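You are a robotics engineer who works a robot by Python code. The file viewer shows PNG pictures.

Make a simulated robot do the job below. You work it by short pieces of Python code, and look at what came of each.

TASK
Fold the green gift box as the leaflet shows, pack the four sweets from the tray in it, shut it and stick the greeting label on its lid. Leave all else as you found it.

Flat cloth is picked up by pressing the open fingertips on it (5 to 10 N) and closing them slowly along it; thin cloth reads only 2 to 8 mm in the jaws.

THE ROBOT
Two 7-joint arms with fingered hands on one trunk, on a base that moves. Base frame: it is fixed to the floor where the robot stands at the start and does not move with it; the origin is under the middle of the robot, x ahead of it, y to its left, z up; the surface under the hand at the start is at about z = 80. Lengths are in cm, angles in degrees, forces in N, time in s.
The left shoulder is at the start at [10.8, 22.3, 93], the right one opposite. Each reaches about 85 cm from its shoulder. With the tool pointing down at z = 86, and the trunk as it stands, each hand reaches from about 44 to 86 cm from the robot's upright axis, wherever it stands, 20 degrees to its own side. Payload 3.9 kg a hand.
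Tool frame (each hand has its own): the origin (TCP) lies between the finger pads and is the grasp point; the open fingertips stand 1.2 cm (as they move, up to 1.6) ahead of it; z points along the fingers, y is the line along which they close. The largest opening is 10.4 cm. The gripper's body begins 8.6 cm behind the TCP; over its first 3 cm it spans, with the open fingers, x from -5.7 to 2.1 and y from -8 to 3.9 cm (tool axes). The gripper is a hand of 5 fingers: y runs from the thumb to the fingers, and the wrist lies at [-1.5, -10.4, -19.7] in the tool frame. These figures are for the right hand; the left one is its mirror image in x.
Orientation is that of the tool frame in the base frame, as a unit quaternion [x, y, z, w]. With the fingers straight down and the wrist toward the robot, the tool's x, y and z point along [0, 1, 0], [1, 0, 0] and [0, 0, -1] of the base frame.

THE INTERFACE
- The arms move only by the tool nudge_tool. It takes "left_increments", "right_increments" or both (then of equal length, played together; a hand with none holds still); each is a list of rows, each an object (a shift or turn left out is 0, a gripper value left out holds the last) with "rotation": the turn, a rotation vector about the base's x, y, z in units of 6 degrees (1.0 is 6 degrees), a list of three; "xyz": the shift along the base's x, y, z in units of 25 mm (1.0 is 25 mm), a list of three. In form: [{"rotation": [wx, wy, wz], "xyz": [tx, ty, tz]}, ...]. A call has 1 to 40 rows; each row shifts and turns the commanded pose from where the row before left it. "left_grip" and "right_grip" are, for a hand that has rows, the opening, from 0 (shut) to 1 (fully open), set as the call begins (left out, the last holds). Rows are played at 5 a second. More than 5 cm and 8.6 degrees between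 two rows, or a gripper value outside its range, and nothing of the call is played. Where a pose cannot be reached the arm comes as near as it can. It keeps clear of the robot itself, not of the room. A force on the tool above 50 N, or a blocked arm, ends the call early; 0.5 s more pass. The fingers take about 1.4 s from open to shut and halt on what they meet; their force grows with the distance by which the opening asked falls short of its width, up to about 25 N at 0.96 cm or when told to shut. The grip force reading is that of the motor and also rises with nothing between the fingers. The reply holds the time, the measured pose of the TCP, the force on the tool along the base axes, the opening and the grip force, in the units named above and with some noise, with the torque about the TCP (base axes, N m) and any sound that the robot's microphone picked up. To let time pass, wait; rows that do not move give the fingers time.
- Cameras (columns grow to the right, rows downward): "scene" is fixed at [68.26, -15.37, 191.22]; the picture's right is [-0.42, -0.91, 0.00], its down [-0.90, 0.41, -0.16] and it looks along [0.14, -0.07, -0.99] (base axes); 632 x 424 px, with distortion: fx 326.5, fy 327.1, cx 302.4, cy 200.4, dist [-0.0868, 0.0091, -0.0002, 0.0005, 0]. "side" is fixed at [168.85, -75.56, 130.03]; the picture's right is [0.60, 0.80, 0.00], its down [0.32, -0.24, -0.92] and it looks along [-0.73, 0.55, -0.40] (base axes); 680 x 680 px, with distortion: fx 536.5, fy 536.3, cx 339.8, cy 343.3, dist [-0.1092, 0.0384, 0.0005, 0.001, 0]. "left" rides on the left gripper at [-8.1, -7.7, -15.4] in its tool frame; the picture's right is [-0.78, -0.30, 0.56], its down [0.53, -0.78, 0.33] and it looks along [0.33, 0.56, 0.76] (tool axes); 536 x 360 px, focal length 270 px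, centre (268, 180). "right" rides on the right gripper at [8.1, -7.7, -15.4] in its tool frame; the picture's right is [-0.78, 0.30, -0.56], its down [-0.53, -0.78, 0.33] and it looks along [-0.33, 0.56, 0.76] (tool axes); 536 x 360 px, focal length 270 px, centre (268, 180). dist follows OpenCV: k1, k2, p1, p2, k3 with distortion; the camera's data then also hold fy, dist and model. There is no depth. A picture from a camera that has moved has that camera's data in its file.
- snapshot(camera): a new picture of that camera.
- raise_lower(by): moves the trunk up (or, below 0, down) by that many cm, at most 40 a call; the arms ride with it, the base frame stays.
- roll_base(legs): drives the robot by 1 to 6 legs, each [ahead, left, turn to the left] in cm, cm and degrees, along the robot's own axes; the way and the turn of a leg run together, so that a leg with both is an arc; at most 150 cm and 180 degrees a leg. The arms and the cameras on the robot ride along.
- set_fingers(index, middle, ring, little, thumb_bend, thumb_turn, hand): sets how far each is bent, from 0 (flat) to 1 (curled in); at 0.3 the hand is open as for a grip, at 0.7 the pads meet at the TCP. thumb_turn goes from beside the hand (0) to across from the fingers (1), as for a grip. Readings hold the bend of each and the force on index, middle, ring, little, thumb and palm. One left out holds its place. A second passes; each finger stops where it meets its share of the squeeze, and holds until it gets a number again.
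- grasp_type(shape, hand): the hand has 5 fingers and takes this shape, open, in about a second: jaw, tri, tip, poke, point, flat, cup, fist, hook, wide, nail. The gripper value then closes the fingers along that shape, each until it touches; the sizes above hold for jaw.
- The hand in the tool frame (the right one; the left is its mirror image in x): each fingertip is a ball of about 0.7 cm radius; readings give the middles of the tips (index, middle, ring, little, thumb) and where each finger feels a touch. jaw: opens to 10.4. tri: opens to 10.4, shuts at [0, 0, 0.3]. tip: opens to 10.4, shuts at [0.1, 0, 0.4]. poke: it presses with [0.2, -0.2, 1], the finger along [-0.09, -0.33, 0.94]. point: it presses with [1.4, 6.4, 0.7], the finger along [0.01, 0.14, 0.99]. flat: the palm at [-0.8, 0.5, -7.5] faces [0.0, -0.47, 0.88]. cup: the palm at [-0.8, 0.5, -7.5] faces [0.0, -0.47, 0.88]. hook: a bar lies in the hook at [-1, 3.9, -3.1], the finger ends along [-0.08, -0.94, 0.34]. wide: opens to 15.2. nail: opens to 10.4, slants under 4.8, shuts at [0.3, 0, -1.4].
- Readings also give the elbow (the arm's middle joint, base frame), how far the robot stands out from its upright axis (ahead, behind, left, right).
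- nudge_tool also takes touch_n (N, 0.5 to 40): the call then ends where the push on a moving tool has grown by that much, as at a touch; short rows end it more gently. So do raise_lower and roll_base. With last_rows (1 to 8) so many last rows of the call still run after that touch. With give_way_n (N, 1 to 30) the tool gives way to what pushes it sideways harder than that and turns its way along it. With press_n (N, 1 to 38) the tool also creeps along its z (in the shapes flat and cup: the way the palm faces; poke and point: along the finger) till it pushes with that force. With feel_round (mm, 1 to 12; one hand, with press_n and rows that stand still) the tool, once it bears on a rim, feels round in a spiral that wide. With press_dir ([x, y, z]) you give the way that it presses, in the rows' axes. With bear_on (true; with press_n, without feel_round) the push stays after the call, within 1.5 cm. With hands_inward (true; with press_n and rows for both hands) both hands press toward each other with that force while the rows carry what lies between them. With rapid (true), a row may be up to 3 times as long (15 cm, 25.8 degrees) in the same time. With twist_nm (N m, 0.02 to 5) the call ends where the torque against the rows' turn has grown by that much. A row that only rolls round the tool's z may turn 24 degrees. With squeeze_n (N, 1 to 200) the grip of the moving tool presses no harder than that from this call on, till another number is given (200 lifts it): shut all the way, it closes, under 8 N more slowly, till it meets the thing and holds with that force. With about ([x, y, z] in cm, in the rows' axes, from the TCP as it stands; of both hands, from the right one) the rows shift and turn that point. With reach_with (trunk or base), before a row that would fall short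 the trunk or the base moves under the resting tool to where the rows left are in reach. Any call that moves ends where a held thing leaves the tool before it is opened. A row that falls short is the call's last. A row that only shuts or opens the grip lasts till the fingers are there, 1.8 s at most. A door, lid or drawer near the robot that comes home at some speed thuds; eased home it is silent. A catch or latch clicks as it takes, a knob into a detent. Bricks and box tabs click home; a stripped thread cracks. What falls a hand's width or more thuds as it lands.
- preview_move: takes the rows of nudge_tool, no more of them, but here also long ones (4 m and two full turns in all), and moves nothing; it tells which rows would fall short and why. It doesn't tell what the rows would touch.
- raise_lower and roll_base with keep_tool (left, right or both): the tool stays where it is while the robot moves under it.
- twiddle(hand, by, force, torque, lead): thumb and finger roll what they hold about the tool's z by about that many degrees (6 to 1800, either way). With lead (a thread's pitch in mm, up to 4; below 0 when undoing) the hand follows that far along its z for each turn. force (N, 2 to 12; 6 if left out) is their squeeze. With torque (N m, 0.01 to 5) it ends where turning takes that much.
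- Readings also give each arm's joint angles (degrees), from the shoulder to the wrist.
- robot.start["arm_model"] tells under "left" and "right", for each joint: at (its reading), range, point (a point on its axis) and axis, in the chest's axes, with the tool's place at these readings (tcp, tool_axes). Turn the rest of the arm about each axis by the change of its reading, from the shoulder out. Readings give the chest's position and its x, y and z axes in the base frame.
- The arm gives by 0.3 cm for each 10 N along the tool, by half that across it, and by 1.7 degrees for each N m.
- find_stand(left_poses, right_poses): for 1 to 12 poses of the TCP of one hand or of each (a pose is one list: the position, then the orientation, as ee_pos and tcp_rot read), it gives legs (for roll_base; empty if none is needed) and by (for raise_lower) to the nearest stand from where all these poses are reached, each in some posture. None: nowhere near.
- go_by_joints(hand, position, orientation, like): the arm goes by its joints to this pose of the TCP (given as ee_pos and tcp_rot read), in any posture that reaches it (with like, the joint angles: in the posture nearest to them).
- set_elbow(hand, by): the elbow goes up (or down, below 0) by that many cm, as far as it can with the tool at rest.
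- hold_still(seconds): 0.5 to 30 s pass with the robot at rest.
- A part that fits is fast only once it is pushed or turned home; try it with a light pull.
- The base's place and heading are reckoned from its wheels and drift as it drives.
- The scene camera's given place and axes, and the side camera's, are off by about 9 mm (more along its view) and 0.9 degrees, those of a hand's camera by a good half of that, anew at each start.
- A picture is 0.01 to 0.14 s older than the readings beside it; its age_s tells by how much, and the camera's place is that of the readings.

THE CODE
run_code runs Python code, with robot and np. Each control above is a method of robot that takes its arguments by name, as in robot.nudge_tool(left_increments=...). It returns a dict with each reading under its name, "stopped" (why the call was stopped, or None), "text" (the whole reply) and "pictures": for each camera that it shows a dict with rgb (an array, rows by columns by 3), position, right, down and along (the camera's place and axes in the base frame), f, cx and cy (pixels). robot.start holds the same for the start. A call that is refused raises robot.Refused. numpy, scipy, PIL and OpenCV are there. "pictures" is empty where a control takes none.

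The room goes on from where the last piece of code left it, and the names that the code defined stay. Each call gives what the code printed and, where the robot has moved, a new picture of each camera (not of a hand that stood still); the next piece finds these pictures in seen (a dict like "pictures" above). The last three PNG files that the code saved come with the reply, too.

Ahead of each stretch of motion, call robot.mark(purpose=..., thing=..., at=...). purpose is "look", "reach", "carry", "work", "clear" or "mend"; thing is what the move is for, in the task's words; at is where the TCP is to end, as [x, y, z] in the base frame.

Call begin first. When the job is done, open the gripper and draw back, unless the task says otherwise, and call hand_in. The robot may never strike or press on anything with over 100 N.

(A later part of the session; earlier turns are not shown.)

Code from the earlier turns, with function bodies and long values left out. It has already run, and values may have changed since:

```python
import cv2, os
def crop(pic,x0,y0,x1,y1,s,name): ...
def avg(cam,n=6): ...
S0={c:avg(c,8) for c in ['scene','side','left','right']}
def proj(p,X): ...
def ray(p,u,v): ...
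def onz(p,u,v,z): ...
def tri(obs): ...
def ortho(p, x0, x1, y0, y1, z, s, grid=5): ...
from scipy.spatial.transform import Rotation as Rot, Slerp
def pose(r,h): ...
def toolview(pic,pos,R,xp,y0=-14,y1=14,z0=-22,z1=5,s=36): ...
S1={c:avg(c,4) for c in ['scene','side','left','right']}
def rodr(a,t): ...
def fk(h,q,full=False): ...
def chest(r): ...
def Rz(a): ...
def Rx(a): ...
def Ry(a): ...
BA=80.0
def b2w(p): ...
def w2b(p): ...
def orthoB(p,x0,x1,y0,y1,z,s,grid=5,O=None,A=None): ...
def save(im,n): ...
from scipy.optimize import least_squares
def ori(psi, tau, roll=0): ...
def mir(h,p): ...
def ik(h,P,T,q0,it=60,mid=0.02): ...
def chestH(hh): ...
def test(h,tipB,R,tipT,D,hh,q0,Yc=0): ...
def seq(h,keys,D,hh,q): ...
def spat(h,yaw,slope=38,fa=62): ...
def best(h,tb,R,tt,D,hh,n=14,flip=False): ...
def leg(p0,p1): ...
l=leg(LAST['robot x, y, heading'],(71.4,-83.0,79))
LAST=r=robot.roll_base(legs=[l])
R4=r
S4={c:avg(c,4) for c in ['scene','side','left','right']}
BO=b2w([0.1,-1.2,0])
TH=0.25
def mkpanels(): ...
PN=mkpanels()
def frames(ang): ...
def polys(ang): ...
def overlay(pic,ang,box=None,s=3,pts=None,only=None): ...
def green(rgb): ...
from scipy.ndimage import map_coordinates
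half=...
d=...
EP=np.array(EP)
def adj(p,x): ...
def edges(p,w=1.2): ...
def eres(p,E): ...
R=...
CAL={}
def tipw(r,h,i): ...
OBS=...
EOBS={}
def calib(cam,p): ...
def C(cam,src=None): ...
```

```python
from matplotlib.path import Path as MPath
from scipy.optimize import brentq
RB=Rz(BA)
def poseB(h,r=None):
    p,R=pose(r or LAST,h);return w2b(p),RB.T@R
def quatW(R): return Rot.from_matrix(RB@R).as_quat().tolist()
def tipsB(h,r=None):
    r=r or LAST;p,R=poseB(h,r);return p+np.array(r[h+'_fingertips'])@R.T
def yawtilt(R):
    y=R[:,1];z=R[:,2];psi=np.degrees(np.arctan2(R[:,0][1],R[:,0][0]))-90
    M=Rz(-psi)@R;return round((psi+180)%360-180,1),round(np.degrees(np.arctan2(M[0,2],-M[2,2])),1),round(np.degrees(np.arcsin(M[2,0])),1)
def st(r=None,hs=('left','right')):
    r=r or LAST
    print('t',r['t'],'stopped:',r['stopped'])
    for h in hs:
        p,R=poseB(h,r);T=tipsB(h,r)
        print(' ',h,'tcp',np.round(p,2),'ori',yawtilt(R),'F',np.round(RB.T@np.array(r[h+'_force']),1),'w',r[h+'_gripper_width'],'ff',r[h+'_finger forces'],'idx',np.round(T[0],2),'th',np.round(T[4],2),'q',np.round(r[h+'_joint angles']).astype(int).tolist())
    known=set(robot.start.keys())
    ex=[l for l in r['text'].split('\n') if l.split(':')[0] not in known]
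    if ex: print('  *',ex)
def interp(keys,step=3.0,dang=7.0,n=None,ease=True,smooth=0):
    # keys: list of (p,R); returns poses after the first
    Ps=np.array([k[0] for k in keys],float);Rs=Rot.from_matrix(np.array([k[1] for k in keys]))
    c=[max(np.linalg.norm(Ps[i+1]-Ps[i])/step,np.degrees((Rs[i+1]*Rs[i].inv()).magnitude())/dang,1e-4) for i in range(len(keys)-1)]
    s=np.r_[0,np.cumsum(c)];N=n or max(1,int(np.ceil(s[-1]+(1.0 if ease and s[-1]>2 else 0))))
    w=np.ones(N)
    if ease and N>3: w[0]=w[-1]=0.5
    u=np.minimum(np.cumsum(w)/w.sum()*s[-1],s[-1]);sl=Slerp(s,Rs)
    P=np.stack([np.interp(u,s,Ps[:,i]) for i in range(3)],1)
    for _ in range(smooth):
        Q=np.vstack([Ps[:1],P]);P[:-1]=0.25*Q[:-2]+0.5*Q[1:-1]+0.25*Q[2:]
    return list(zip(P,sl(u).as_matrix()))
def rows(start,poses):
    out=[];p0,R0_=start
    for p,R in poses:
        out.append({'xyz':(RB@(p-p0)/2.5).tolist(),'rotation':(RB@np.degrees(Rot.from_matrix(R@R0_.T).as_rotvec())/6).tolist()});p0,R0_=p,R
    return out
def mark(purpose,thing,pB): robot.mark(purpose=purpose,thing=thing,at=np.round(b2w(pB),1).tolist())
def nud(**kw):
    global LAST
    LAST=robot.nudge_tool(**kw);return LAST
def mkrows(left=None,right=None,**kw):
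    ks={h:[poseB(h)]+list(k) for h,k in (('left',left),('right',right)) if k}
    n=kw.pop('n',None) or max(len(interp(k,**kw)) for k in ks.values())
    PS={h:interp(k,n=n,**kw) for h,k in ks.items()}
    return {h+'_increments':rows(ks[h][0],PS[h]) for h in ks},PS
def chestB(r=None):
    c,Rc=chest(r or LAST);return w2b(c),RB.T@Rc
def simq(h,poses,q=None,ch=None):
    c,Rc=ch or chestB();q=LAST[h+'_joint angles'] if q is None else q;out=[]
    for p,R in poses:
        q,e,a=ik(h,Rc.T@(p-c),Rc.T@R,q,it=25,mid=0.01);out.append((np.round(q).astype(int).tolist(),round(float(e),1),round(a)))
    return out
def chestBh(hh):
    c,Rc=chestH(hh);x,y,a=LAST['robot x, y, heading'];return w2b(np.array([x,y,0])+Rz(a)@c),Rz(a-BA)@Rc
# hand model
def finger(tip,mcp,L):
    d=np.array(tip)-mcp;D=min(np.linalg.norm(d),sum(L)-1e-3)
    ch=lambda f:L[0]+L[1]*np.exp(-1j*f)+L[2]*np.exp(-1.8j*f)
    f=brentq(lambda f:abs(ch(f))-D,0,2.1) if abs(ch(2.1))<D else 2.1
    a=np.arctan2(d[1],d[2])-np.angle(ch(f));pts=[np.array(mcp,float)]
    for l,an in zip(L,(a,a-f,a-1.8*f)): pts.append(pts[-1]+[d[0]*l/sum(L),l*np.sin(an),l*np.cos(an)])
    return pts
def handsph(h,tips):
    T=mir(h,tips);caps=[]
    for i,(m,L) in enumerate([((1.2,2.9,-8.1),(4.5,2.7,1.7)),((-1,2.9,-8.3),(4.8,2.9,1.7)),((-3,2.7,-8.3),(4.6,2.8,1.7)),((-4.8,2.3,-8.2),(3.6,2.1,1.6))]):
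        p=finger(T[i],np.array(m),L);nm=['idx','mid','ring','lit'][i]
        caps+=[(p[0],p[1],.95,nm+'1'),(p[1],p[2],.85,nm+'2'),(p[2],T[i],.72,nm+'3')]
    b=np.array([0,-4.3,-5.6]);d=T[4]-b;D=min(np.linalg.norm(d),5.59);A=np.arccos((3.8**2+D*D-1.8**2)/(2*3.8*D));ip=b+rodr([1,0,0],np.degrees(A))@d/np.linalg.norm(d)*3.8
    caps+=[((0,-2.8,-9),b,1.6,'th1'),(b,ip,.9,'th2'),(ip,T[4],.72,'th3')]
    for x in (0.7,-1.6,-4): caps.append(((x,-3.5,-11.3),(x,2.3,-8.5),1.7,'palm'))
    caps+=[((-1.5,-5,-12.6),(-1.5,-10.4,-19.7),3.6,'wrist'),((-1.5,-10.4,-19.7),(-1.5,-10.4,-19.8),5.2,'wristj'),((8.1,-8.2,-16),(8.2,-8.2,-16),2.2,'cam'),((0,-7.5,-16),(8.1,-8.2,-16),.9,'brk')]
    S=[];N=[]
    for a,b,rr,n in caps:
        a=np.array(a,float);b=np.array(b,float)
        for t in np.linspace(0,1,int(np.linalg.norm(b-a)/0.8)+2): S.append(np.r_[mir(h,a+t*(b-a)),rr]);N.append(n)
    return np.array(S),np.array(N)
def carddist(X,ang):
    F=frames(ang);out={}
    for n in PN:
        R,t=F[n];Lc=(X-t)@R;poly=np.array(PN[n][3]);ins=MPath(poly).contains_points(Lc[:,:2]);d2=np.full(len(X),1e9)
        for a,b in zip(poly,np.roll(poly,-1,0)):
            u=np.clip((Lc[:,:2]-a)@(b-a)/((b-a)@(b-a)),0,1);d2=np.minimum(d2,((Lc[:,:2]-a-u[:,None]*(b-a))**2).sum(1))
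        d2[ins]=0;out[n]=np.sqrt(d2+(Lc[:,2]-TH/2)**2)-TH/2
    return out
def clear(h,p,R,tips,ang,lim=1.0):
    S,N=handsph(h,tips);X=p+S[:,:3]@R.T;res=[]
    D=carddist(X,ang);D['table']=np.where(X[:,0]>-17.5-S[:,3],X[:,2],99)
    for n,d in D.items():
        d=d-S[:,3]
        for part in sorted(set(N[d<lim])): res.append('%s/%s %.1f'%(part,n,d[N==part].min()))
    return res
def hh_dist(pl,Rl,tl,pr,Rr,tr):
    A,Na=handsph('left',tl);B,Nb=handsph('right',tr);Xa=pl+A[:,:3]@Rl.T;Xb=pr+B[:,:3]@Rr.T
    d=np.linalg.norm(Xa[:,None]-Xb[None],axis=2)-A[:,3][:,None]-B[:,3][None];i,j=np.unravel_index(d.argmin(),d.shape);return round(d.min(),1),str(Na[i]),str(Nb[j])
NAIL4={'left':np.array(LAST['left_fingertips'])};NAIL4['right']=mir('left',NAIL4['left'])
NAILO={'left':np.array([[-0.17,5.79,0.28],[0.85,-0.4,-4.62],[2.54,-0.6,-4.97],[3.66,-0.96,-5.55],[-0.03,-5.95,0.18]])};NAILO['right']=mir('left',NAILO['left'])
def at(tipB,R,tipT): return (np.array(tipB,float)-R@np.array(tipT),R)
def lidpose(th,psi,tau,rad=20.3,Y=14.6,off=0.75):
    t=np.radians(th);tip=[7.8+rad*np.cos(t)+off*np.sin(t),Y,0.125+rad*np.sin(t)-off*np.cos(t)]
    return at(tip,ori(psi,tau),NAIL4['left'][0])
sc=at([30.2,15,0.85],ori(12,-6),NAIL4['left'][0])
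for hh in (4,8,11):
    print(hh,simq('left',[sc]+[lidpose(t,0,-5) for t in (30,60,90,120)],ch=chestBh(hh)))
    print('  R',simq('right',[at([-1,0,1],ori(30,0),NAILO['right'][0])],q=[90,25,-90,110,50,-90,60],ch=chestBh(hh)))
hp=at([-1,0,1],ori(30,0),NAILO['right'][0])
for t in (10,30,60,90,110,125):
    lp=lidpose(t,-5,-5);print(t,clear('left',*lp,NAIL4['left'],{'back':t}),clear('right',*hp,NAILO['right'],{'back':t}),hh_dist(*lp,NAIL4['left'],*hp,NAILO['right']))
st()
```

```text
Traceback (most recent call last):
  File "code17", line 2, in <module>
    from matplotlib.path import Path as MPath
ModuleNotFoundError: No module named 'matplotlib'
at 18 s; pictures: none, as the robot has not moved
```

```python
from scipy.optimize import brentq
RB=Rz(BA)
def inpoly(poly,X):
    s=np.array([(b[0]-a[0])*(X[:,1]-a[1])-(b[1]-a[1])*(X[:,0]-a[0]) for a,b in zip(poly,np.roll(poly,-1,0))]);return (s>=0).all(0)|(s<=0).all(0)
def poseB(h,r=None):
    p,R=pose(r or LAST,h);return w2b(p),RB.T@R
def quatW(R): return Rot.from_matrix(RB@R).as_quat().tolist()
def tipsB(h,r=None):
    r=r or LAST;p,R=poseB(h,r);return p+np.array(r[h+'_fingertips'])@R.T
def yawtilt(R):
    psi=np.degrees(np.arctan2(R[:,0][1],R[:,0][0]))-90
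    M=Rz(-psi)@R;return [round(float(v),1) for v in ((psi+180)%360-180,np.degrees(np.arctan2(M[0,2],-M[2,2])),np.degrees(np.arcsin(M[2,0])))]
def st(r=None,hs=('left','right')):
    r=r or LAST
    print('t',r['t'],'stopped:',r['stopped'])
    for h in hs:
        p,R=poseB(h,r);T=tipsB(h,r)
        print(' ',h,'tcp',np.round(p,2),'ori',yawtilt(R),'F',np.round(RB.T@np.array(r[h+'_force']),1),'w',r[h+'_gripper_width'],'ff',r[h+'_finger forces'],'idx',np.round(T[0],2),'th',np.round(T[4],2),'q',np.round(r[h+'_joint angles']).astype(int).tolist())
    known=set(robot.start.keys())
    ex=[l for l in r['text'].split('\n') if l.split(':')[0] not in known]
    if ex: print('  *',ex)
def interp(keys,step=3.0,dang=7.0,n=None,ease=True,smooth=0):
    Ps=np.array([k[0] for k in keys],float);Rs=Rot.from_matrix(np.array([k[1] for k in keys]))
    c=[max(np.linalg.norm(Ps[i+1]-Ps[i])/step,np.degrees((Rs[i+1]*Rs[i].inv()).magnitude())/dang,1e-4) for i in range(len(keys)-1)]
    s=np.r_[0,np.cumsum(c)];N=n or max(1,int(np.ceil(s[-1]+(1.0 if ease and s[-1]>2 else 0))))
    w=np.ones(N)
    if ease and N>3: w[0]=w[-1]=0.5
    u=np.minimum(np.cumsum(w)/w.sum()*s[-1],s[-1]);sl=Slerp(s,Rs)
    P=np.stack([np.interp(u,s,Ps[:,i]) for i in range(3)],1)
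    for _ in range(smooth):
        Q=np.vstack([Ps[:1],P]);P[:-1]=0.25*Q[:-2]+0.5*Q[1:-1]+0.25*Q[2:]
    return list(zip(P,sl(u).as_matrix()))
def rows(start,poses):
    out=[];p0,R0_=start
    for p,R in poses:
        out.append({'xyz':(RB@(p-p0)/2.5).tolist(),'rotation':(RB@np.degrees(Rot.from_matrix(R@R0_.T).as_rotvec())/6).tolist()});p0,R0_=p,R
    return out
def mark(purpose,thing,pB): robot.mark(purpose=purpose,thing=thing,at=np.round(b2w(pB),1).tolist())
def nud(**kw):
    global LAST
    LAST=robot.nudge_tool(**kw);return LAST
def mkrows(left=None,right=None,**kw):
    ks={h:[poseB(h)]+list(k) for h,k in (('left',left),('right',right)) if k}
    n=kw.pop('n',None) or max(len(interp(k,**kw)) for k in ks.values())
    PS={h:interp(k,n=n,**kw) for h,k in ks.items()}
    return {h+'_increments':rows(ks[h][0],PS[h]) for h in ks},PS
def chestB(r=None):
    c,Rc=chest(r or LAST);return w2b(c),RB.T@Rc
def simq(h,poses,q=None,ch=None):
    c,Rc=ch or chestB();q=LAST[h+'_joint angles'] if q is None else q;out=[]
    for p,R in poses:
        q,e,a=ik(h,Rc.T@(p-c),Rc.T@R,q,it=25,mid=0.01);out.append((np.round(q).astype(int).tolist(),round(float(e),1),round(a)))
    return out
def chestBh(hh):
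    c,Rc=chestH(hh);x,y,a=LAST['robot x, y, heading'];return w2b(np.array([x,y,0])+Rz(a)@c),Rz(a-BA)@Rc
def finger(tip,mcp,L):
    d=np.array(tip)-mcp;D=min(np.linalg.norm(d),sum(L)-1e-3)
    ch=lambda f:L[0]+L[1]*np.exp(-1j*f)+L[2]*np.exp(-1.8j*f)
    f=brentq(lambda f:abs(ch(f))-D,0,2.1) if abs(ch(2.1))<D else 2.1
    a=np.arctan2(d[1],d[2])-np.angle(ch(f));pts=[np.array(mcp,float)]
    for l,an in zip(L,(a,a-f,a-1.8*f)): pts.append(pts[-1]+[d[0]*l/sum(L),l*np.sin(an),l*np.cos(an)])
    return pts
def handsph(h,tips):
    T=mir(h,tips);caps=[]
    for i,(m,L) in enumerate([((1.2,2.9,-8.1),(4.5,2.7,1.7)),((-1,2.9,-8.3),(4.8,2.9,1.7)),((-3,2.7,-8.3),(4.6,2.8,1.7)),((-4.8,2.3,-8.2),(3.6,2.1,1.6))]):
        p=finger(T[i],np.array(m),L);nm=['idx','mid','ring','lit'][i]
        caps+=[(p[0],p[1],.95,nm+'1'),(p[1],p[2],.85,nm+'2'),(p[2],T[i],.72,nm+'3')]
    b=np.array([0,-4.3,-5.6]);d=T[4]-b;D=min(np.linalg.norm(d),5.59);A=np.arccos((3.8**2+D*D-1.8**2)/(2*3.8*D));ip=b+rodr([1,0,0],np.degrees(A))@d/np.linalg.norm(d)*3.8
    caps+=[((0,-2.8,-9),b,1.6,'th1'),(b,ip,.9,'th2'),(ip,T[4],.72,'th3')]
    for x in (0.7,-1.6,-4): caps.append(((x,-3.5,-11.3),(x,2.3,-8.5),1.7,'palm'))
    caps+=[((-1.5,-5,-12.6),(-1.5,-10.4,-19.7),3.6,'wrist'),((-1.5,-10.4,-19.7),(-1.5,-10.4,-19.8),5.2,'wristj'),((8.1,-8.2,-16),(8.2,-8.2,-16),2.2,'cam'),((0,-7.5,-16),(8.1,-8.2,-16),.9,'brk')]
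    S=[];N=[]
    for a,b,rr,n in caps:
        a=np.array(a,float);b=np.array(b,float)
        for t in np.linspace(0,1,int(np.linalg.norm(b-a)/0.8)+2): S.append(np.r_[mir(h,a+t*(b-a)),rr]);N.append(n)
    return np.array(S),np.array(N)
def carddist(X,ang):
    F=frames(ang);out={}
    for n in PN:
        R,t=F[n];Lc=(X-t)@R;poly=np.array(PN[n][3]);ins=inpoly(poly,Lc);d2=np.full(len(X),1e9)
        for a,b in zip(poly,np.roll(poly,-1,0)):
            u=np.clip((Lc[:,:2]-a)@(b-a)/((b-a)@(b-a)),0,1);d2=np.minimum(d2,((Lc[:,:2]-a-u[:,None]*(b-a))**2).sum(1))
        d2[ins]=0;out[n]=np.sqrt(d2+(Lc[:,2]-TH/2)**2)-TH/2
    return out
def clear(h,p,R,tips,ang,lim=1.0):
    S,N=handsph(h,tips);X=p+S[:,:3]@R.T;res=[]
    D=carddist(X,ang);D['table']=np.where(X[:,0]>-17.5-S[:,3],X[:,2],99)
    for n,d in D.items():
        d=d-S[:,3]
        for part in sorted(set(N[d<lim])): res.append('%s/%s %.1f'%(part,n,d[N==part].min()))
    return res
def hh_dist(pl,Rl,tl,pr,Rr,tr):
    A,Na=handsph('left',tl);B,Nb=handsph('right',tr);Xa=pl+A[:,:3]@Rl.T;Xb=pr+B[:,:3]@Rr.T
    d=np.linalg.norm(Xa[:,None]-Xb[None],axis=2)-A[:,3][:,None]-B[:,3][None];i,j=np.unravel_index(d.argmin(),d.shape);return round(float(d.min()),1),str(Na[i]),str(Nb[j])
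NAIL4={'left':np.array(LAST['left_fingertips'])};NAIL4['right']=mir('left',NAIL4['left'])
NAILO={'left':np.array([[-0.17,5.79,0.28],[0.85,-0.4,-4.62],[2.54,-0.6,-4.97],[3.66,-0.96,-5.55],[-0.03,-5.95,0.18]])};NAILO['right']=mir('left',NAILO['left'])
def at(tipB,R,tipT): return (np.array(tipB,float)-R@np.array(tipT),R)
def lidpose(th,psi,tau,rad=20.3,Y=14.6,off=0.85):
    t=np.radians(th);tip=[7.8+rad*np.cos(t)+off*np.sin(t),Y,0.125+rad*np.sin(t)-off*np.cos(t)]
    return at(tip,ori(psi,tau),NAIL4['left'][0])
sc=at([30.2,15,0.85],ori(12,-6),NAIL4['left'][0])
for hh in (4,8,11):
    print(hh,simq('left',[sc]+[lidpose(t,0,-5) for t in (30,60,90,120)],ch=chestBh(hh)))
    print('  R',simq('right',[at([-1,0,1],ori(30,0),NAILO['right'][0])],q=[90,25,-90,110,50,-90,60],ch=chestBh(hh)))
hp=at([-1,0,1],ori(30,0),NAILO['right'][0])
for t in (10,30,60,90,110,125):
    lp=lidpose(t,-5,-5);print(t,clear('left',*lp,NAIL4['left'],{'back':t}),clear('right',*hp,NAILO['right'],{'back':t}),hh_dist(*lp,NAIL4['left'],*hp,NAILO['right']))
st()
```

```text
4 [([94, 7, -41, 43, 27, -84, 34], 0.0, 0), ([96, 14, -40, 61, 36, -95, 27], 0.0, 0), ([102, 20, -42, 77, 46, -109, 36], 0.0, 0), ([115, 34, -59, 98, 72, -110, 57], 0.0, 0), ([121, 43, -64, 121, 85, -109, 75], 0.0, 0)]
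  R [([100, 34, -76, 130, 60, -84, 62], 0.0, 0)]
8 [([90, 4, -42, 32, 26, -74, 32], 0.0, 0), ([90, 13, -40, 57, 34, -89, 26], 0.0, 0), ([93, 20, -41, 77, 42, -105, 34], 0.0, 0), ([101, 33, -53, 100, 63, -110, 55], 0.0, 0), ([107, 43, -61, 123, 77, -109, 74], 0.0, 0)]
  R [([92, 35, -81, 127, 53, -79, 61], 0.0, 0)]
11 [([92, -2, -41, 12, 26, -62, 27], 0.0, 0), ([85, 12, -40, 53, 33, -85, 24], 0.0, 0), ([86, 19, -41, 76, 39, -102, 33], 0.0, 0), ([90, 31, -48, 100, 55, -111, 51], 0.0, 0), ([96, 43, -59, 124, 69, -108, 72], 0.0, 0)]
  R [([87, 35, -84, 124, 48, -74, 60], 0.0, 0)]
10 ['idx2/dustL 0.1', 'idx3/dustL -0.0', 'mid1/dustL 0.2', 'mid2/dustL 0.2', 'mid3/dustL 0.7', 'ring1/dustL 0.6', 'ring2/dustL 0.7', 'th2/dustL 0.4', 'th3/dustL -0.2'] ['idx3/base 0.0', 'th3/front 0.1', 'idx3/table 0.3', 'th3/table 0.4'] (21.0, 'cam', 'palm')
30 ['idx2/dustL 0.5', 'idx3/dustL 0.0', 'mid1/dustL 0.3', 'mid2/dustL 0.2', 'ring1/dustL 0.8', 'ring2/dustL 0.8'] ['idx3/base 0.0', 'th3/front 0.1', 'idx3/table 0.3', 'th3/table 0.4'] (22.5, 'cam', 'palm')
60 ['idx3/dustL 0.0', 'mid1/dustL 0.7', 'mid2/dustL 0.3'] ['idx3/base 0.0', 'th3/front 0.1', 'idx3/table 0.3', 'th3/table 0.4'] (21.9, 'th2', 'palm')
90 ['idx3/dustL 0.0', 'mid2/dustL 0.6'] ['idx3/base 0.0', 'th3/front 0.1', 'idx3/table 0.3', 'th3/table 0.4'] (18.4, 'cam', 'wristj')
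110 ['idx3/dustL 0.0', 'mid2/dustL 1.0'] ['idx3/base 0.0', 'th3/front 0.1', 'idx3/table 0.3', 'th3/table 0.4'] (15.2, 'cam', 'wristj')
125 ['idx3/dustL 0.0'] ['idx3/base 0.0', 'th3/front 0.1', 'palm/lid 0.6', 'wristj/tuck 0.7', 'idx3/table 0.3', 'th3/table 0.4'] (13.2, 'cam', 'cam')
t 18.3 stopped: None
  left tcp [12.25  5.35 43.61] ori [-1.8, 0.1, 0.1] F [-0.2 -0.6 -0.3] w 4.05 ff [0.0, 0.0, 0.1, 0.0, 0.0, 0.0] idx [14.93  5.14 44.96] th [ 9.43  5.35 45.06] q [100, 2, -37, 55, 34, -106, 30]
  right tcp [-12.76 -32.25  39.09] ori [-1.7, -0.0, 0.1] F [0.7 0.4 0.1] w 10.38 ff [0.0, 0.0, 0.0, 0.1, 0.0, 0.0] idx [ -6.9  -31.82  38.77] th [-18.64 -32.12  38.92] q [90, 66, -37, 119, -96, 111, -135]
at 18 s; pictures: none, as the robot has not moved
```

```python
hp=at([3.5,0,1],ori(70,0),NAILO['right'][0])
q=simq('right',[hp,hp],q=[70,25,-70,85,80,-65,-20]);print(q)
pre=(hp[0]+[0,-1,8],hp[1])
qq=simq('right',[pre,pre],q=q[-1][0]);print(qq)
mark('reach','green gift box blank (hold its base)',hp[0])
LAST=robot.grasp_type(shape='nail',hand='right')
LAST=robot.go_by_joints(hand='right',position=b2w(pre[0]).tolist(),orientation=quatW(pre[1]),like=qq[-1][0])
st()
```

```text
[([62, 29, -69, 81, 80, -57, -29], 0.0, 0), ([62, 28, -69, 81, 80, -58, -29], 0.0, 0)]
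[([69, 31, -66, 87, 83, -65, -24], 0.0, 0), ([69, 31, -66, 87, 83, -65, -24], 0.0, 0)]
t 25.5 stopped: None
  left tcp [12.23  5.44 43.74] ori [-1.8, 0.1, 0.0] F [-1.3 -0.  -0.4] w 4.05 ff [0.1, 0.1, 0.0, 0.1, 0.1, 0.0] idx [14.91  5.23 45.1 ] th [ 9.42  5.44 45.19] q [100, 2, -37, 55, 34, -106, 30]
  right tcp [ 1.7  -6.48  9.23] ori [70.0, 0.1, 0.2] F [ 0.4  0.1 -0.5] w 9.79 ff [0.0, 0.0, 0.1, 0.0, 0.1, 0.1] idx [ 3.69 -1.02  9.02] th [ -0.32 -12.11   8.98] q [67, 31, -64, 87, 82, -66, -25]
at 26 s; pictures: scene, right, side
```

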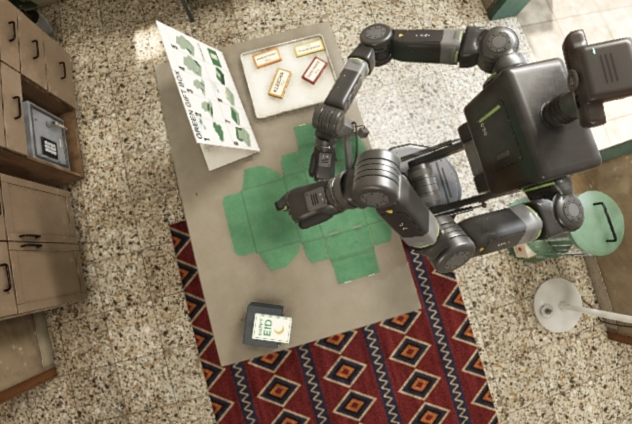

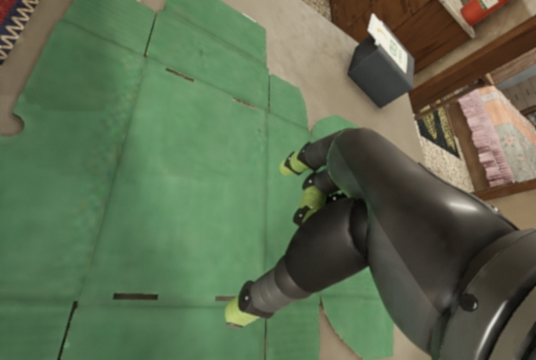

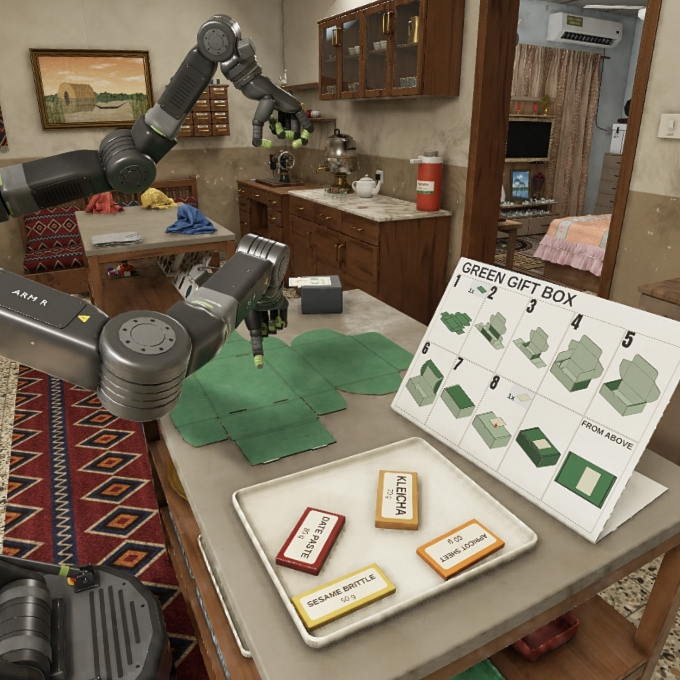

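```python
R5=LAST;S5=dict(seen)
save(overlay(seen['right'],{},s=2.5),'a.png')
print(LAST['right_fingertips'])
TH4=NAIL4['left'][4]
def fpose(x,z,Y=7.5,psi=-20,tau=5.5): return at([x,Y,z],ori(psi,tau),TH4)
keys=[(np.array([-2,14,24.]),ori(-10,3)),(np.array([-12,10,9.]),ori(-18,5)),fpose(-16.7,3.0)]
a,PS=mkrows(left=keys,right=[(hp[0]+[0,0,1.5],hp[1])],step=3.5,smooth=2)
for o in simq('left',PS['left'][::3]+[fpose(-16.7,0.85),fpose(-13,5),fpose(-8.7,7),fpose(-4.5,6)]): print(o)
print(min(hh_dist(*l,NAIL4['left'],*r_,NAILO['right']) for l,r_ in zip(PS['left'],PS['right'])),hh_dist(*fpose(-4.5,6),NAIL4['left'],*hp,NAILO['right']))
print(robot.preview_move(**a)['text'])
```

```text
[[0.0, 5.81, 0.22], [-0.92, -0.45, -4.74], [-2.48, -0.72, -5.55], [-3.58, -0.88, -6.14], [-0.03, -5.98, 0.24]]
([98, 6, -42, 63, 40, -107, 34], 0.0, 0)
([86, 21, -45, 92, 48, -108, 44], 0.0, 0)
([75, 35, -49, 115, 52, -102, 52], 0.0, 0)
([65, 44, -56, 130, 46, -94, 58], 0.0, 0)
([54, 45, -67, 137, 29, -87, 64], 0.0, 0)
([45, 40, -76, 133, 12, -82, 66], 0.0, 0)
([42, 40, -77, 131, 9, -79, 66], 0.0, 0)
([49, 39, -72, 129, 19, -80, 63], 0.0, 0)
([54, 38, -70, 123, 26, -78, 59], 0.0, 0)
([56, 36, -70, 114, 28, -72, 55], 0.0, 0)
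(11.2, 'idx1', 'idx1') (4.5, 'idx2', 'idx1')
every row is in reach
left fingertips at the last pose, as now bent (base frame): [[73.7, -44.7, 83.5], [71.1, -47.1, 86.5], [69.5, -46.6, 87.2], [68.5, -46.2, 87.8], [70.9, -49.4, 83.0]]
right fingertips at the last pose, as now bent (base frame): [[82.0, -30.3, 82.6], [87.8, -32.7, 87.5], [88.8, -31.4, 88.3], [89.6, -30.6, 89.0], [92.2, -36.2, 82.6]]
at 28 s; pictures: scene, side, a.png
```

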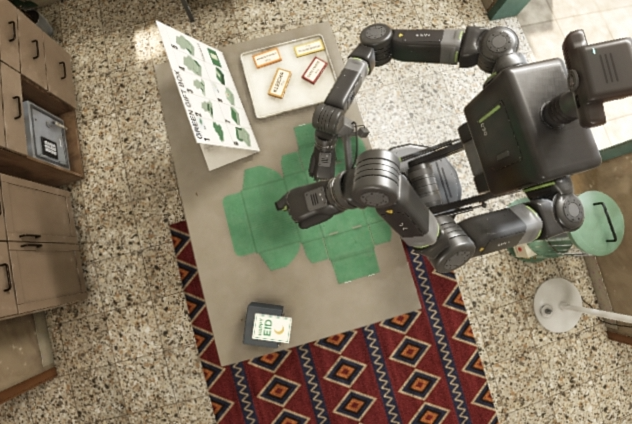

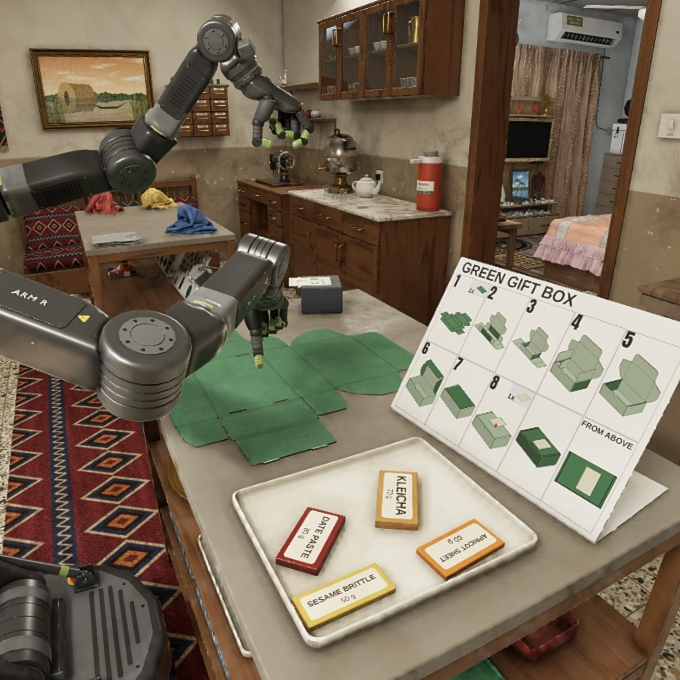

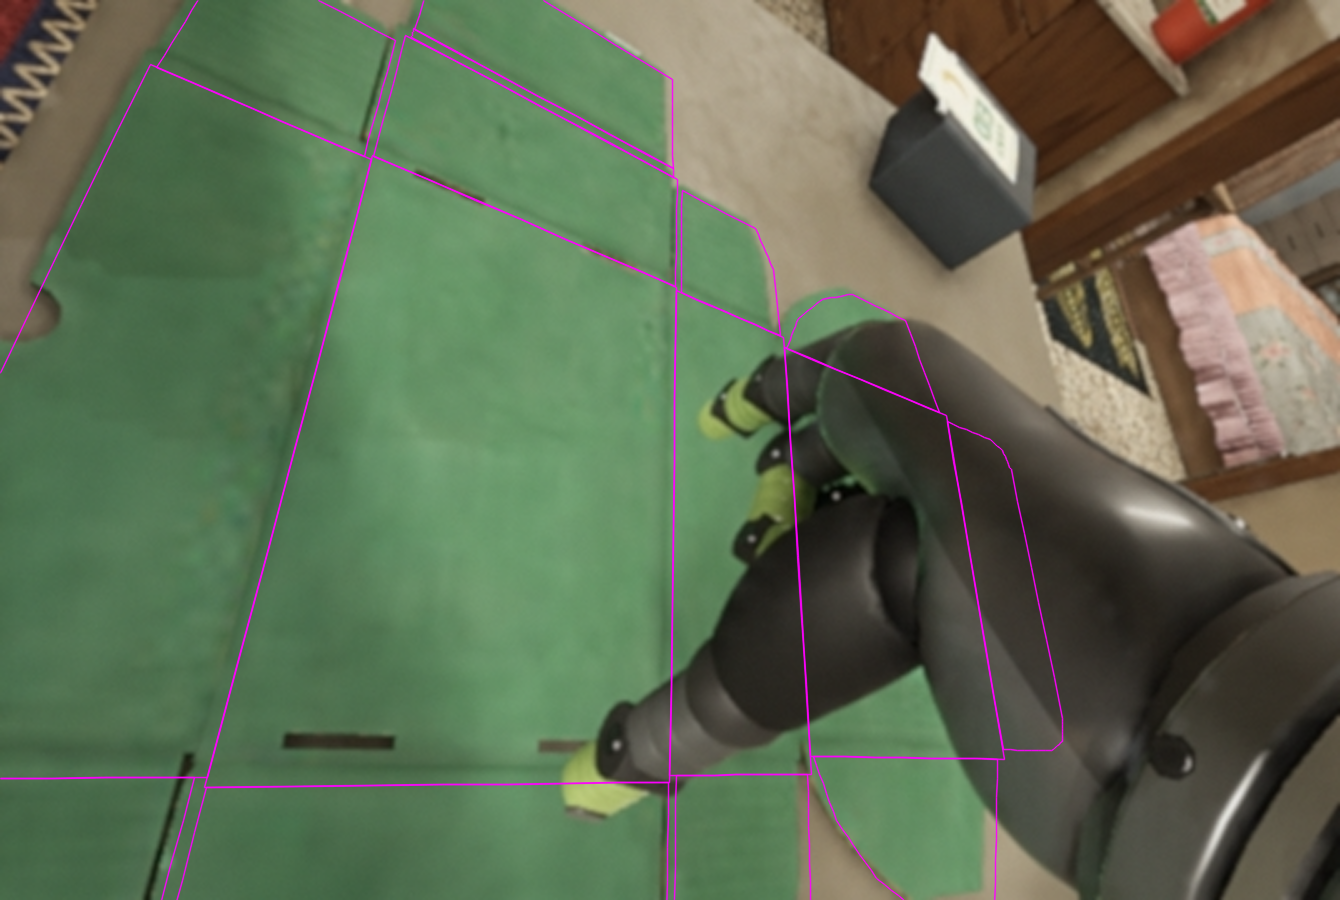

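```python
S5['right']=avg('right',3)
def adjh(p,x):
    # x: shift & rotation in the camera's own axes
    A=np.array([p['right'],p['down'],p['along']]).T
    return adj(p,np.r_[A@x[:3],A@x[3:]])
CRE=[]
for s in(1,-1):
    for y in np.arange(1,11,1.0):
        for x in(-7.8,7.8,15.55,30.8):
            if not(x==30.8 and y>10): CRE.append([x,s*y,1,0])
    for x in (-1.5,-.5,.5,1.5,6.6,-6.6): CRE.append([x,s*12.05,0,1])
    for x in np.arange(9,15,1.): CRE.append([x,s*11.8,0,1]);CRE.append([-x,s*11.8,0,1])
    for x in np.arange(17,30,1.): CRE.append([x,s*11.05,0,1])
def creases(p,w=1.0):
    g=green(p['rgb']);L=cv2.GaussianBlur(p['rgb'].astype(np.float32).mean(-1),(0,0),0.6);out=[];ts=np.linspace(-w,w,41)
    for x,y,nx,ny in CRE:
        V=[]
        for d in(-.35,0,.35):
            W=b2w(np.c_[x+ts*nx+d*ny,y+ts*ny+d*nx,np.full(41,TH)]);uv=proj(p,W)
            if uv.min()<3 or uv[:,0].max()>g.shape[1]-4 or uv[:,1].max()>g.shape[0]-4 or map_coordinates(g,[uv[:,1],uv[:,0]],order=1).min()<0.09: break
            V.append(map_coordinates(L,[uv[:,1],uv[:,0]],order=3))
            if d==0: u0=uv
        if len(V)<3: continue
        v=np.mean(V,0);v=v-np.polyval(np.polyfit(ts,v,1),ts);i=v.argmin()
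        if 4<i<36 and v[i]<-2.5 and np.linalg.norm(u0[0]-u0[-1])>5: out.append((x,y,nx,ny,u0[i],ts[i]))
    return out
BO_post=BO.copy();BO_pre=np.array([79.9,-33.7,80.0])
VIEWS=[]
for cam,p,ph in [('left',S0['left'],0),('right',S0['right'],0),('left',S1['left'],0),('right',S1['right'],0),('left',S4['left'],1),('right',S4['right'],1),('right',S5['right'],1)]:
    BO=BO_post if ph else BO_pre
    VIEWS.append((cam,p,ph,edges(p,1.3),creases(p)));print(cam,ph,len(VIEWS[-1][3]),len(VIEWS[-1][4]))
BO=BO_post
def eres2(p,E,O,A,sc):
    P0=np.array([[e[0]*sc,e[1]*sc,TH] for e in E]);T=np.array([[-e[3],e[2],0] for e in E]);U=np.array([e[4] for e in E]);R=Rz(A)
    a=proj(p,O+P0@R.T);d=proj(p,O+(P0+0.1*T)@R.T)-a;d/=np.linalg.norm(d,axis=1)[:,None]
    return (U-a)[:,0]*d[:,1]-(U-a)[:,1]*d[:,0]
def res(x,verb=False):
    out=[x[0:3]/.5,x[3:6]/.5,x[6:9]/.5,x[9:12]/.5,[x[18]/1,x[19]/.01]]
    for i,(cam,p,ph,E,K) in enumerate(VIEWS):
        q=adjh(p,x[0:6] if cam=='left' else x[6:12]);e=x[20+6*i:26+6*i];q=adj(q,e);out.append(e/np.array([.08,.08,.08,.12,.12,.12]))
        O=(BO_post if ph else BO_pre)+[x[12+3*ph],x[13+3*ph],x[18]];A=BA+x[14+3*ph]
        r1=eres2(q,E,O,A,1+x[19]);r2=eres2(q,K,O,A,1+x[19]);out+= [r1/1.2,r2/0.8]
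        if verb: print(cam,ph,np.std(r1).round(2),np.std(r2).round(2),np.round(e,2))
    return np.concatenate(out)
s=least_squares(res,np.zeros(20+6*len(VIEWS)),loss='soft_l1');res(s.x,True)
sd=np.sqrt(np.diag(np.linalg.inv(s.jac.T@s.jac)))
print(np.round(s.x[:20],3));print(np.round(sd[:20],3));XB=s.x
```

```text
left 0 44 71
right 0 37 66
left 0 55 95
right 0 74 106
left 1 54 96
right 1 49 87
right 1 18 65
left 0 0.39 0.3 [-0.02 -0.02  0.04 -0.05  0.02 -0.01]
right 0 0.39 0.28 [-0.    0.01  0.04 -0.03 -0.06  0.03]
left 0 0.22 0.3 [ 0.01  0.01 -0.    0.08  0.03 -0.04]
right 0 0.35 0.23 [ 0.01  0.    0.01  0.06 -0.03  0.02]
left 1 0.21 0.37 [-0.01 -0.   -0.04  0.04 -0.01  0.05]
right 1 0.3 0.26 [-0.01 -0.01 -0.   -0.03  0.02 -0.01]
right 1 0.31 0.71 [ 0.02  0.01 -0.07  0.04 -0.08 -0.04]
[ 0.241  0.123 -0.412 -0.246 -0.111  0.156 -0.579  0.461 -0.649  0.148
  0.655 -0.288 -0.495 -0.194  0.132 -0.11  -0.596  0.034 -0.253  0.004]
[0.345 0.285 0.398 0.259 0.226 0.306 0.299 0.231 0.395 0.243 0.177 0.305
 0.328 0.387 0.392 0.204 0.177 0.394 0.519 0.004]
at 31 s; pictures: none, as the robot has not moved
```

```python
BO=BO_post+[XB[15],XB[16],0]
keys=[(np.array([-2,14,24.]),ori(-10,3)),(np.array([-12,10,9.]),ori(-18,5)),fpose(-16.7,3.0)]
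a,PS=mkrows(left=keys,right=[(hp[0]+[0,0,1.0],hp[1])],step=3.5,smooth=2)
mark('reach','front wall of the green gift box',keys[-1][0])
nud(**a);st()
mark('work','green gift box blank (hold its base)',hp[0])
nud(right_increments=[{'xyz':[0,0,-0.12]}]*8,touch_n=2.5);st(hs=['right'])
RT=LAST
nud(right_increments=[{}]*5,press_n=8,bear_on=True);st()
```

```text
t 35.6 stopped: None
  left tcp [-14.07   6.24   1.85] ori [-20.2, 5.6, 0.1] F [0.7 0.1 0. ] w 4.05 ff [0.1, 0.1, 0.0, 0.0, 0.0, 0.0] idx [-11.72   5.25   3.45] th [-16.86   7.18   3.03] q [43, 39, -77, 133, 10, -82, 67]
  right tcp [ 1.71 -5.38  2.46] ori [70.0, 0.1, 0.2] F [-0.  -0.3  0.5] w 9.79 ff [0.1, 0.0, 0.0, 0.0, 0.1, 0.0] idx [3.69 0.08 2.25] th [ -0.31 -11.01   2.21] q [61, 29, -66, 84, 78, -60, -28]
  * ["left joints allow a turn about the tool's z of: [260.0, -40.0]", "right joints allow a turn about the tool's z of: [120.0, -90.0]"]
t 37.9 stopped: stopped in row 7 (right hand): the force on the tool changed by as much as was asked; the commanded pose now lies on the row's line, as far along as the tool got
  right tcp [ 1.68 -5.45  1.07] ori [70.0, -0.1, -0.4] F [-0.1 -0.8  2.5] w 9.79 ff [0.5, 0.0, 0.1, 0.0, 0.8, 0.0] idx [3.67 0.01 0.84] th [ -0.34 -11.07   0.97] q [60, 29, -67, 83, 77, -58, -28]
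  * ['right_touch: [[-0.04, 5.74, 0.8], -, -, -, [-0.04, -6.02, 0.82]]', "right joints allow a turn about the tool's z of: [210.0, -90.0]", "stopped in row 7 (right hand): the force on the tool changed by as much as was asked; the commanded pose now lies on the row's line, as far along as the tool got"]
t 39.8 stopped: None
  left tcp [-14.07   6.24   2.27] ori [-20.2, 5.7, -0.0] F [-0.1 -0.4  0. ] w 4.05 ff [0.0, 0.0, 0.1, 0.0, 0.0, 0.0] idx [-11.73   5.25   3.88] th [-16.86   7.18   3.44] q [44, 39, -76, 134, 11, -83, 66]
  right tcp [ 1.63 -5.44  0.98] ori [70.0, -0.1, -0.4] F [-1.1 -0.1  4.9] w 8.85 ff [1.8, 0.0, 0.0, 0.0, 3.0, 0.0] idx [3.61 0.16 0.85] th [ -0.4  -11.06   0.88] q [60, 29, -67, 83, 77, -58, -29]
  * ['left_mean force: [-0.06, -0.13, -0.11]', 'right_mean force: [0.26, -0.27, 3.58]', 'right_still pressing with: 8', 'right_touch: [[-0.05, 5.91, 0.75], -, -, -, [0.11, -6.08, 0.71]]', "right joints allow a turn about the tool's z of: [210.0, -90.0]"]
at 40 s; pictures: scene, right, left, side
```

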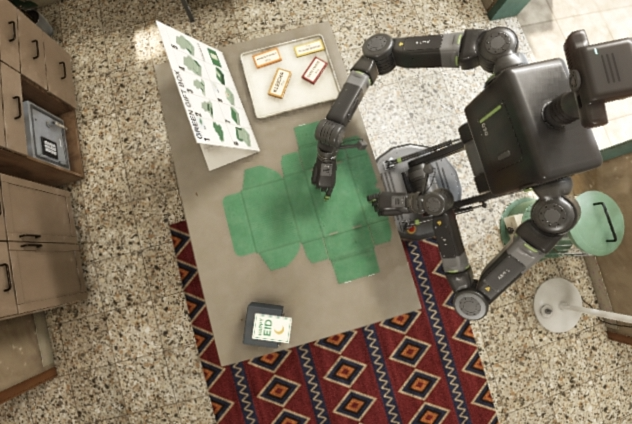

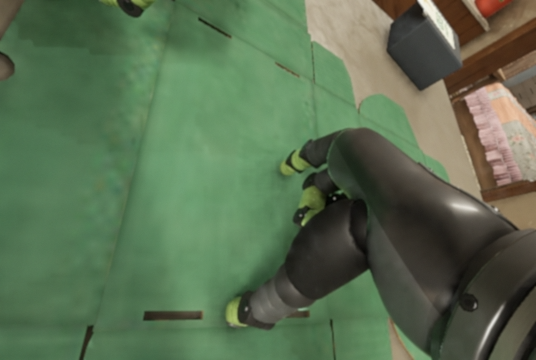

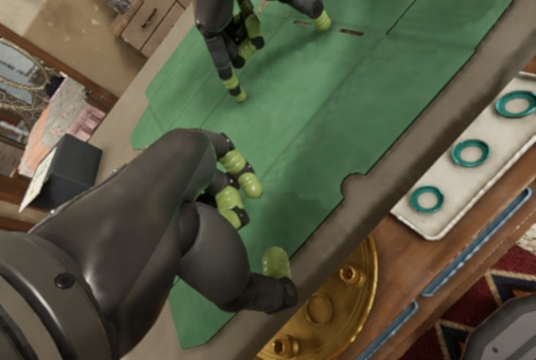

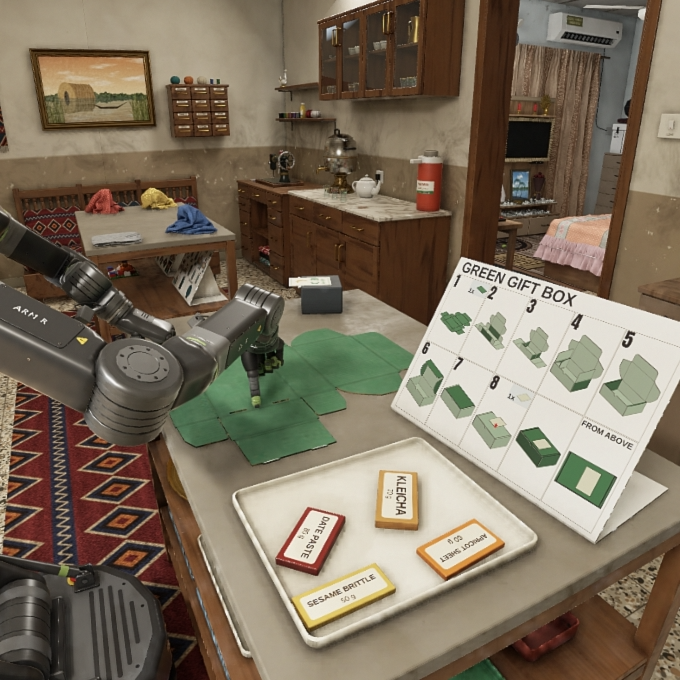

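```python
R6=LAST;S6={c:avg(c,3) for c in['left','right']}
CAL_H={'left':XB[0:6],'right':XB[6:12]}
BO=BO_post+[XB[15],XB[16],0]
for cam in['left','right']:
    q=adjh(S6[cam],CAL_H[cam]);VIEWS.append((cam,S6[cam],1,edges(q,1.0),creases(q)));print(len(VIEWS[-1][3]),len(VIEWS[-1][4]))
def res_(x): return np.r_[res(x),x[18]/0.04]
s=least_squares(res_,np.r_[XB,np.zeros(12)],loss='soft_l1');res(s.x,True);XB=s.x
sd=np.sqrt(np.diag(np.linalg.inv(s.jac.T@s.jac)))
print(np.round(s.x[:20],3));print(np.round(sd[:20],3))
CAL_H={'left':XB[0:6],'right':XB[6:12]};BO=BO_post+[XB[15],XB[16],0];print(BO,XB[17])
def C(cam,src=None):
    p=(src or seen)[cam]
    return adj(p,CAL[cam]) if cam in CAL else adjh(p,CAL_H[cam])
calib('side',S1['side']);calib('scene',S1['scene'])
T=np.vstack([tipsB('left'),tipsB('right')])
save(overlay(C('left',S6),{},s=2.5,pts=b2w(T)),'a.png')
save(overlay(C('right',S6),{},s=2.5,pts=b2w(T)),'b.png')
st()
```

```text
20 30
14 42
left 0 0.37 0.3 [-0.03 -0.02  0.03 -0.05  0.03 -0.02]
right 0 0.41 0.28 [ 0.01  0.01  0.05 -0.03 -0.07  0.04]
left 0 0.21 0.3 [ 0.01  0.01  0.    0.06  0.03 -0.05]
right 0 0.35 0.23 [ 0.01  0.    0.03  0.04 -0.05  0.03]
left 1 0.23 0.37 [-0.01 -0.03 -0.04 -0.02 -0.01  0.02]
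right 1 0.28 0.27 [-0.02 -0.03  0.01 -0.05  0.05 -0.02]
right 1 0.3 0.71 [ 0.01 -0.03 -0.04  0.02 -0.08 -0.06]
left 1 2.97 0.52 [ 0.02  0.04  0.01  0.08 -0.02  0.06]
right 1 0.27 0.7 [-0.    0.05 -0.04  0.02  0.01  0.02]
[ 0.031 -0.105 -0.642 -0.323 -0.196  0.141 -0.387  0.389 -0.811  0.229
  0.633 -0.286 -0.322 -0.195  0.187 -0.16  -0.575  0.049 -0.004  0.006]
[0.143 0.134 0.114 0.203 0.199 0.21  0.138 0.144 0.117 0.188 0.139 0.221
 0.225 0.258 0.285 0.166 0.124 0.279 0.04  0.003]
[ 81.0392138  -34.48469781  80.        ] 0.04936949944814873
side 97 [-0.22 -1.42 -0.49  0.19 -0.1  -0.74] 0.37 [array([ 0.2, -1.9]), array([ 0.3, -1.9]), array([-0.7, -2. ])]
scene 108 [ 1.85 -0.6  -0.43 -0.17  0.52 -0.92] 0.16 []
t 39.8 stopped: None
  left tcp [-14.08   6.19   2.27] ori [-20.2, 5.7, -0.0] F [-0.1 -0.4  0. ] w 4.05 ff [0.0, 0.0, 0.1, 0.0, 0.0, 0.0] idx [-11.74   5.2    3.88] th [-16.87   7.13   3.44] q [44, 39, -76, 134, 11, -83, 66]
  right tcp [ 1.61 -5.49  0.98] ori [70.0, -0.1, -0.4] F [-1.1 -0.1  4.9] w 8.85 ff [1.8, 0.0, 0.0, 0.0, 3.0, 0.0] idx [3.6  0.1  0.85] th [ -0.41 -11.11   0.88] q [60, 29, -67, 83, 77, -58, -29]
  * ['left_mean force: [-0.06, -0.13, -0.11]', 'right_mean force: [0.26, -0.27, 3.58]', 'right_still pressing with: 8', 'right_touch: [[-0.05, 5.91, 0.75], -, -, -, [0.11, -6.08, 0.71]]', "right joints allow a turn about the tool's z of: [210.0, -90.0]"]
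at 45 s; pictures: a.png, b.png
```

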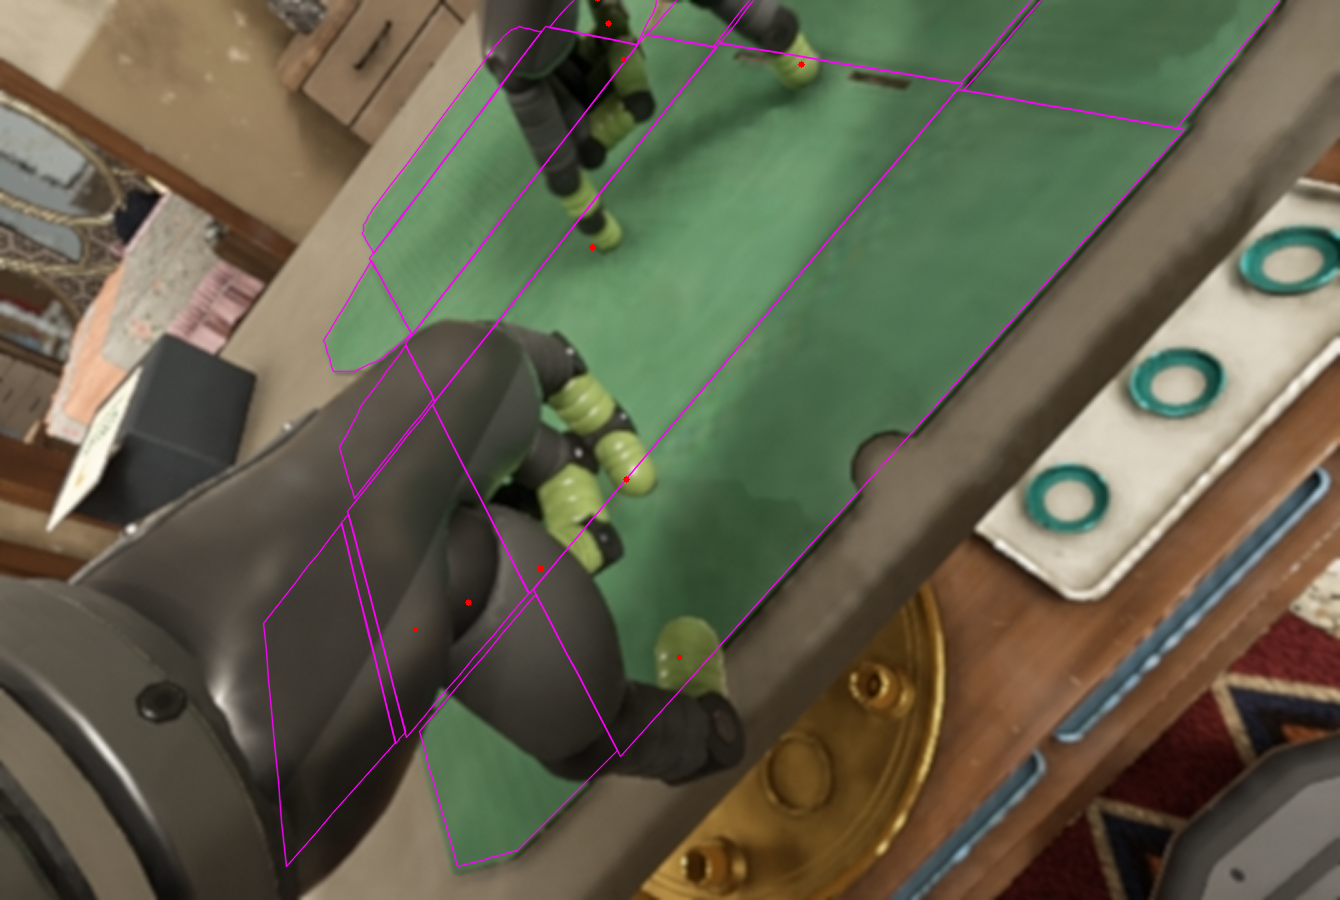

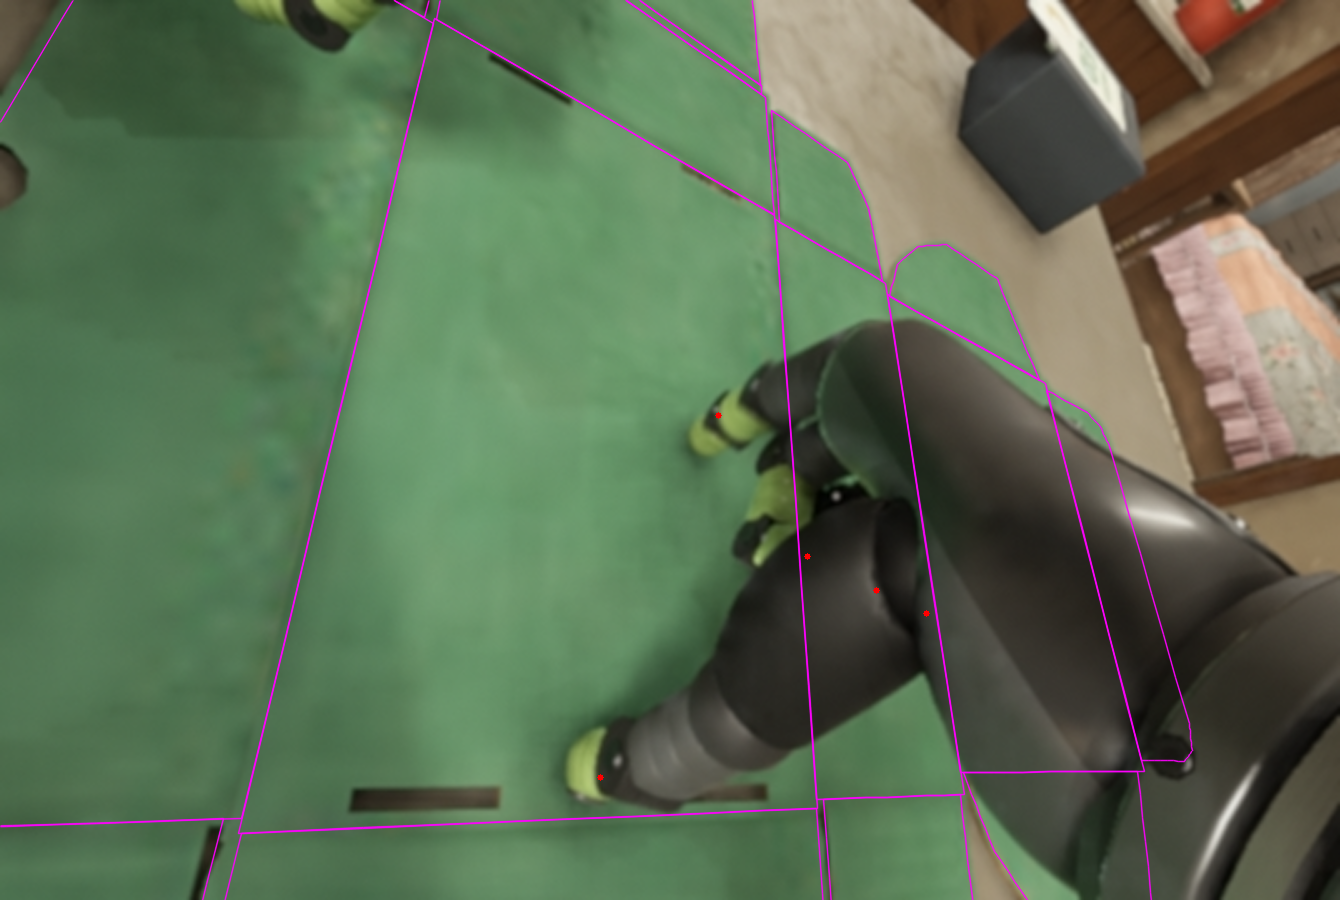

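```python
LAST=robot.snapshot(camera='right');st()
print(LAST['right_fingertips'],LAST['right_bend'])
mark('work','front wall of the green gift box',fpose(-16.5,0.8)[0])
p,R=poseB('left');t=tipsB('left')[4]
d=np.array([-16.55-t[0],0,1.3-t[2]])
nud(left_increments=rows((p,R),[(p+d*f,R) for f in(.4,.8,1)]+[(p+d+[0,0,-0.15*i],R) for i in range(1,8)]),touch_n=1.8);st()
```

```text
Traceback (most recent call last):
  File "code24", line 2, in <module>
    LAST=robot.snapshot(camera='right');st()
                                        ~~^^
  File "code18", line 16, in st
    print('t',r['t'],'stopped:',r['stopped'])
              ~^^^^^
KeyError: 't'
at 47 s; pictures: none, as the robot has not moved
```

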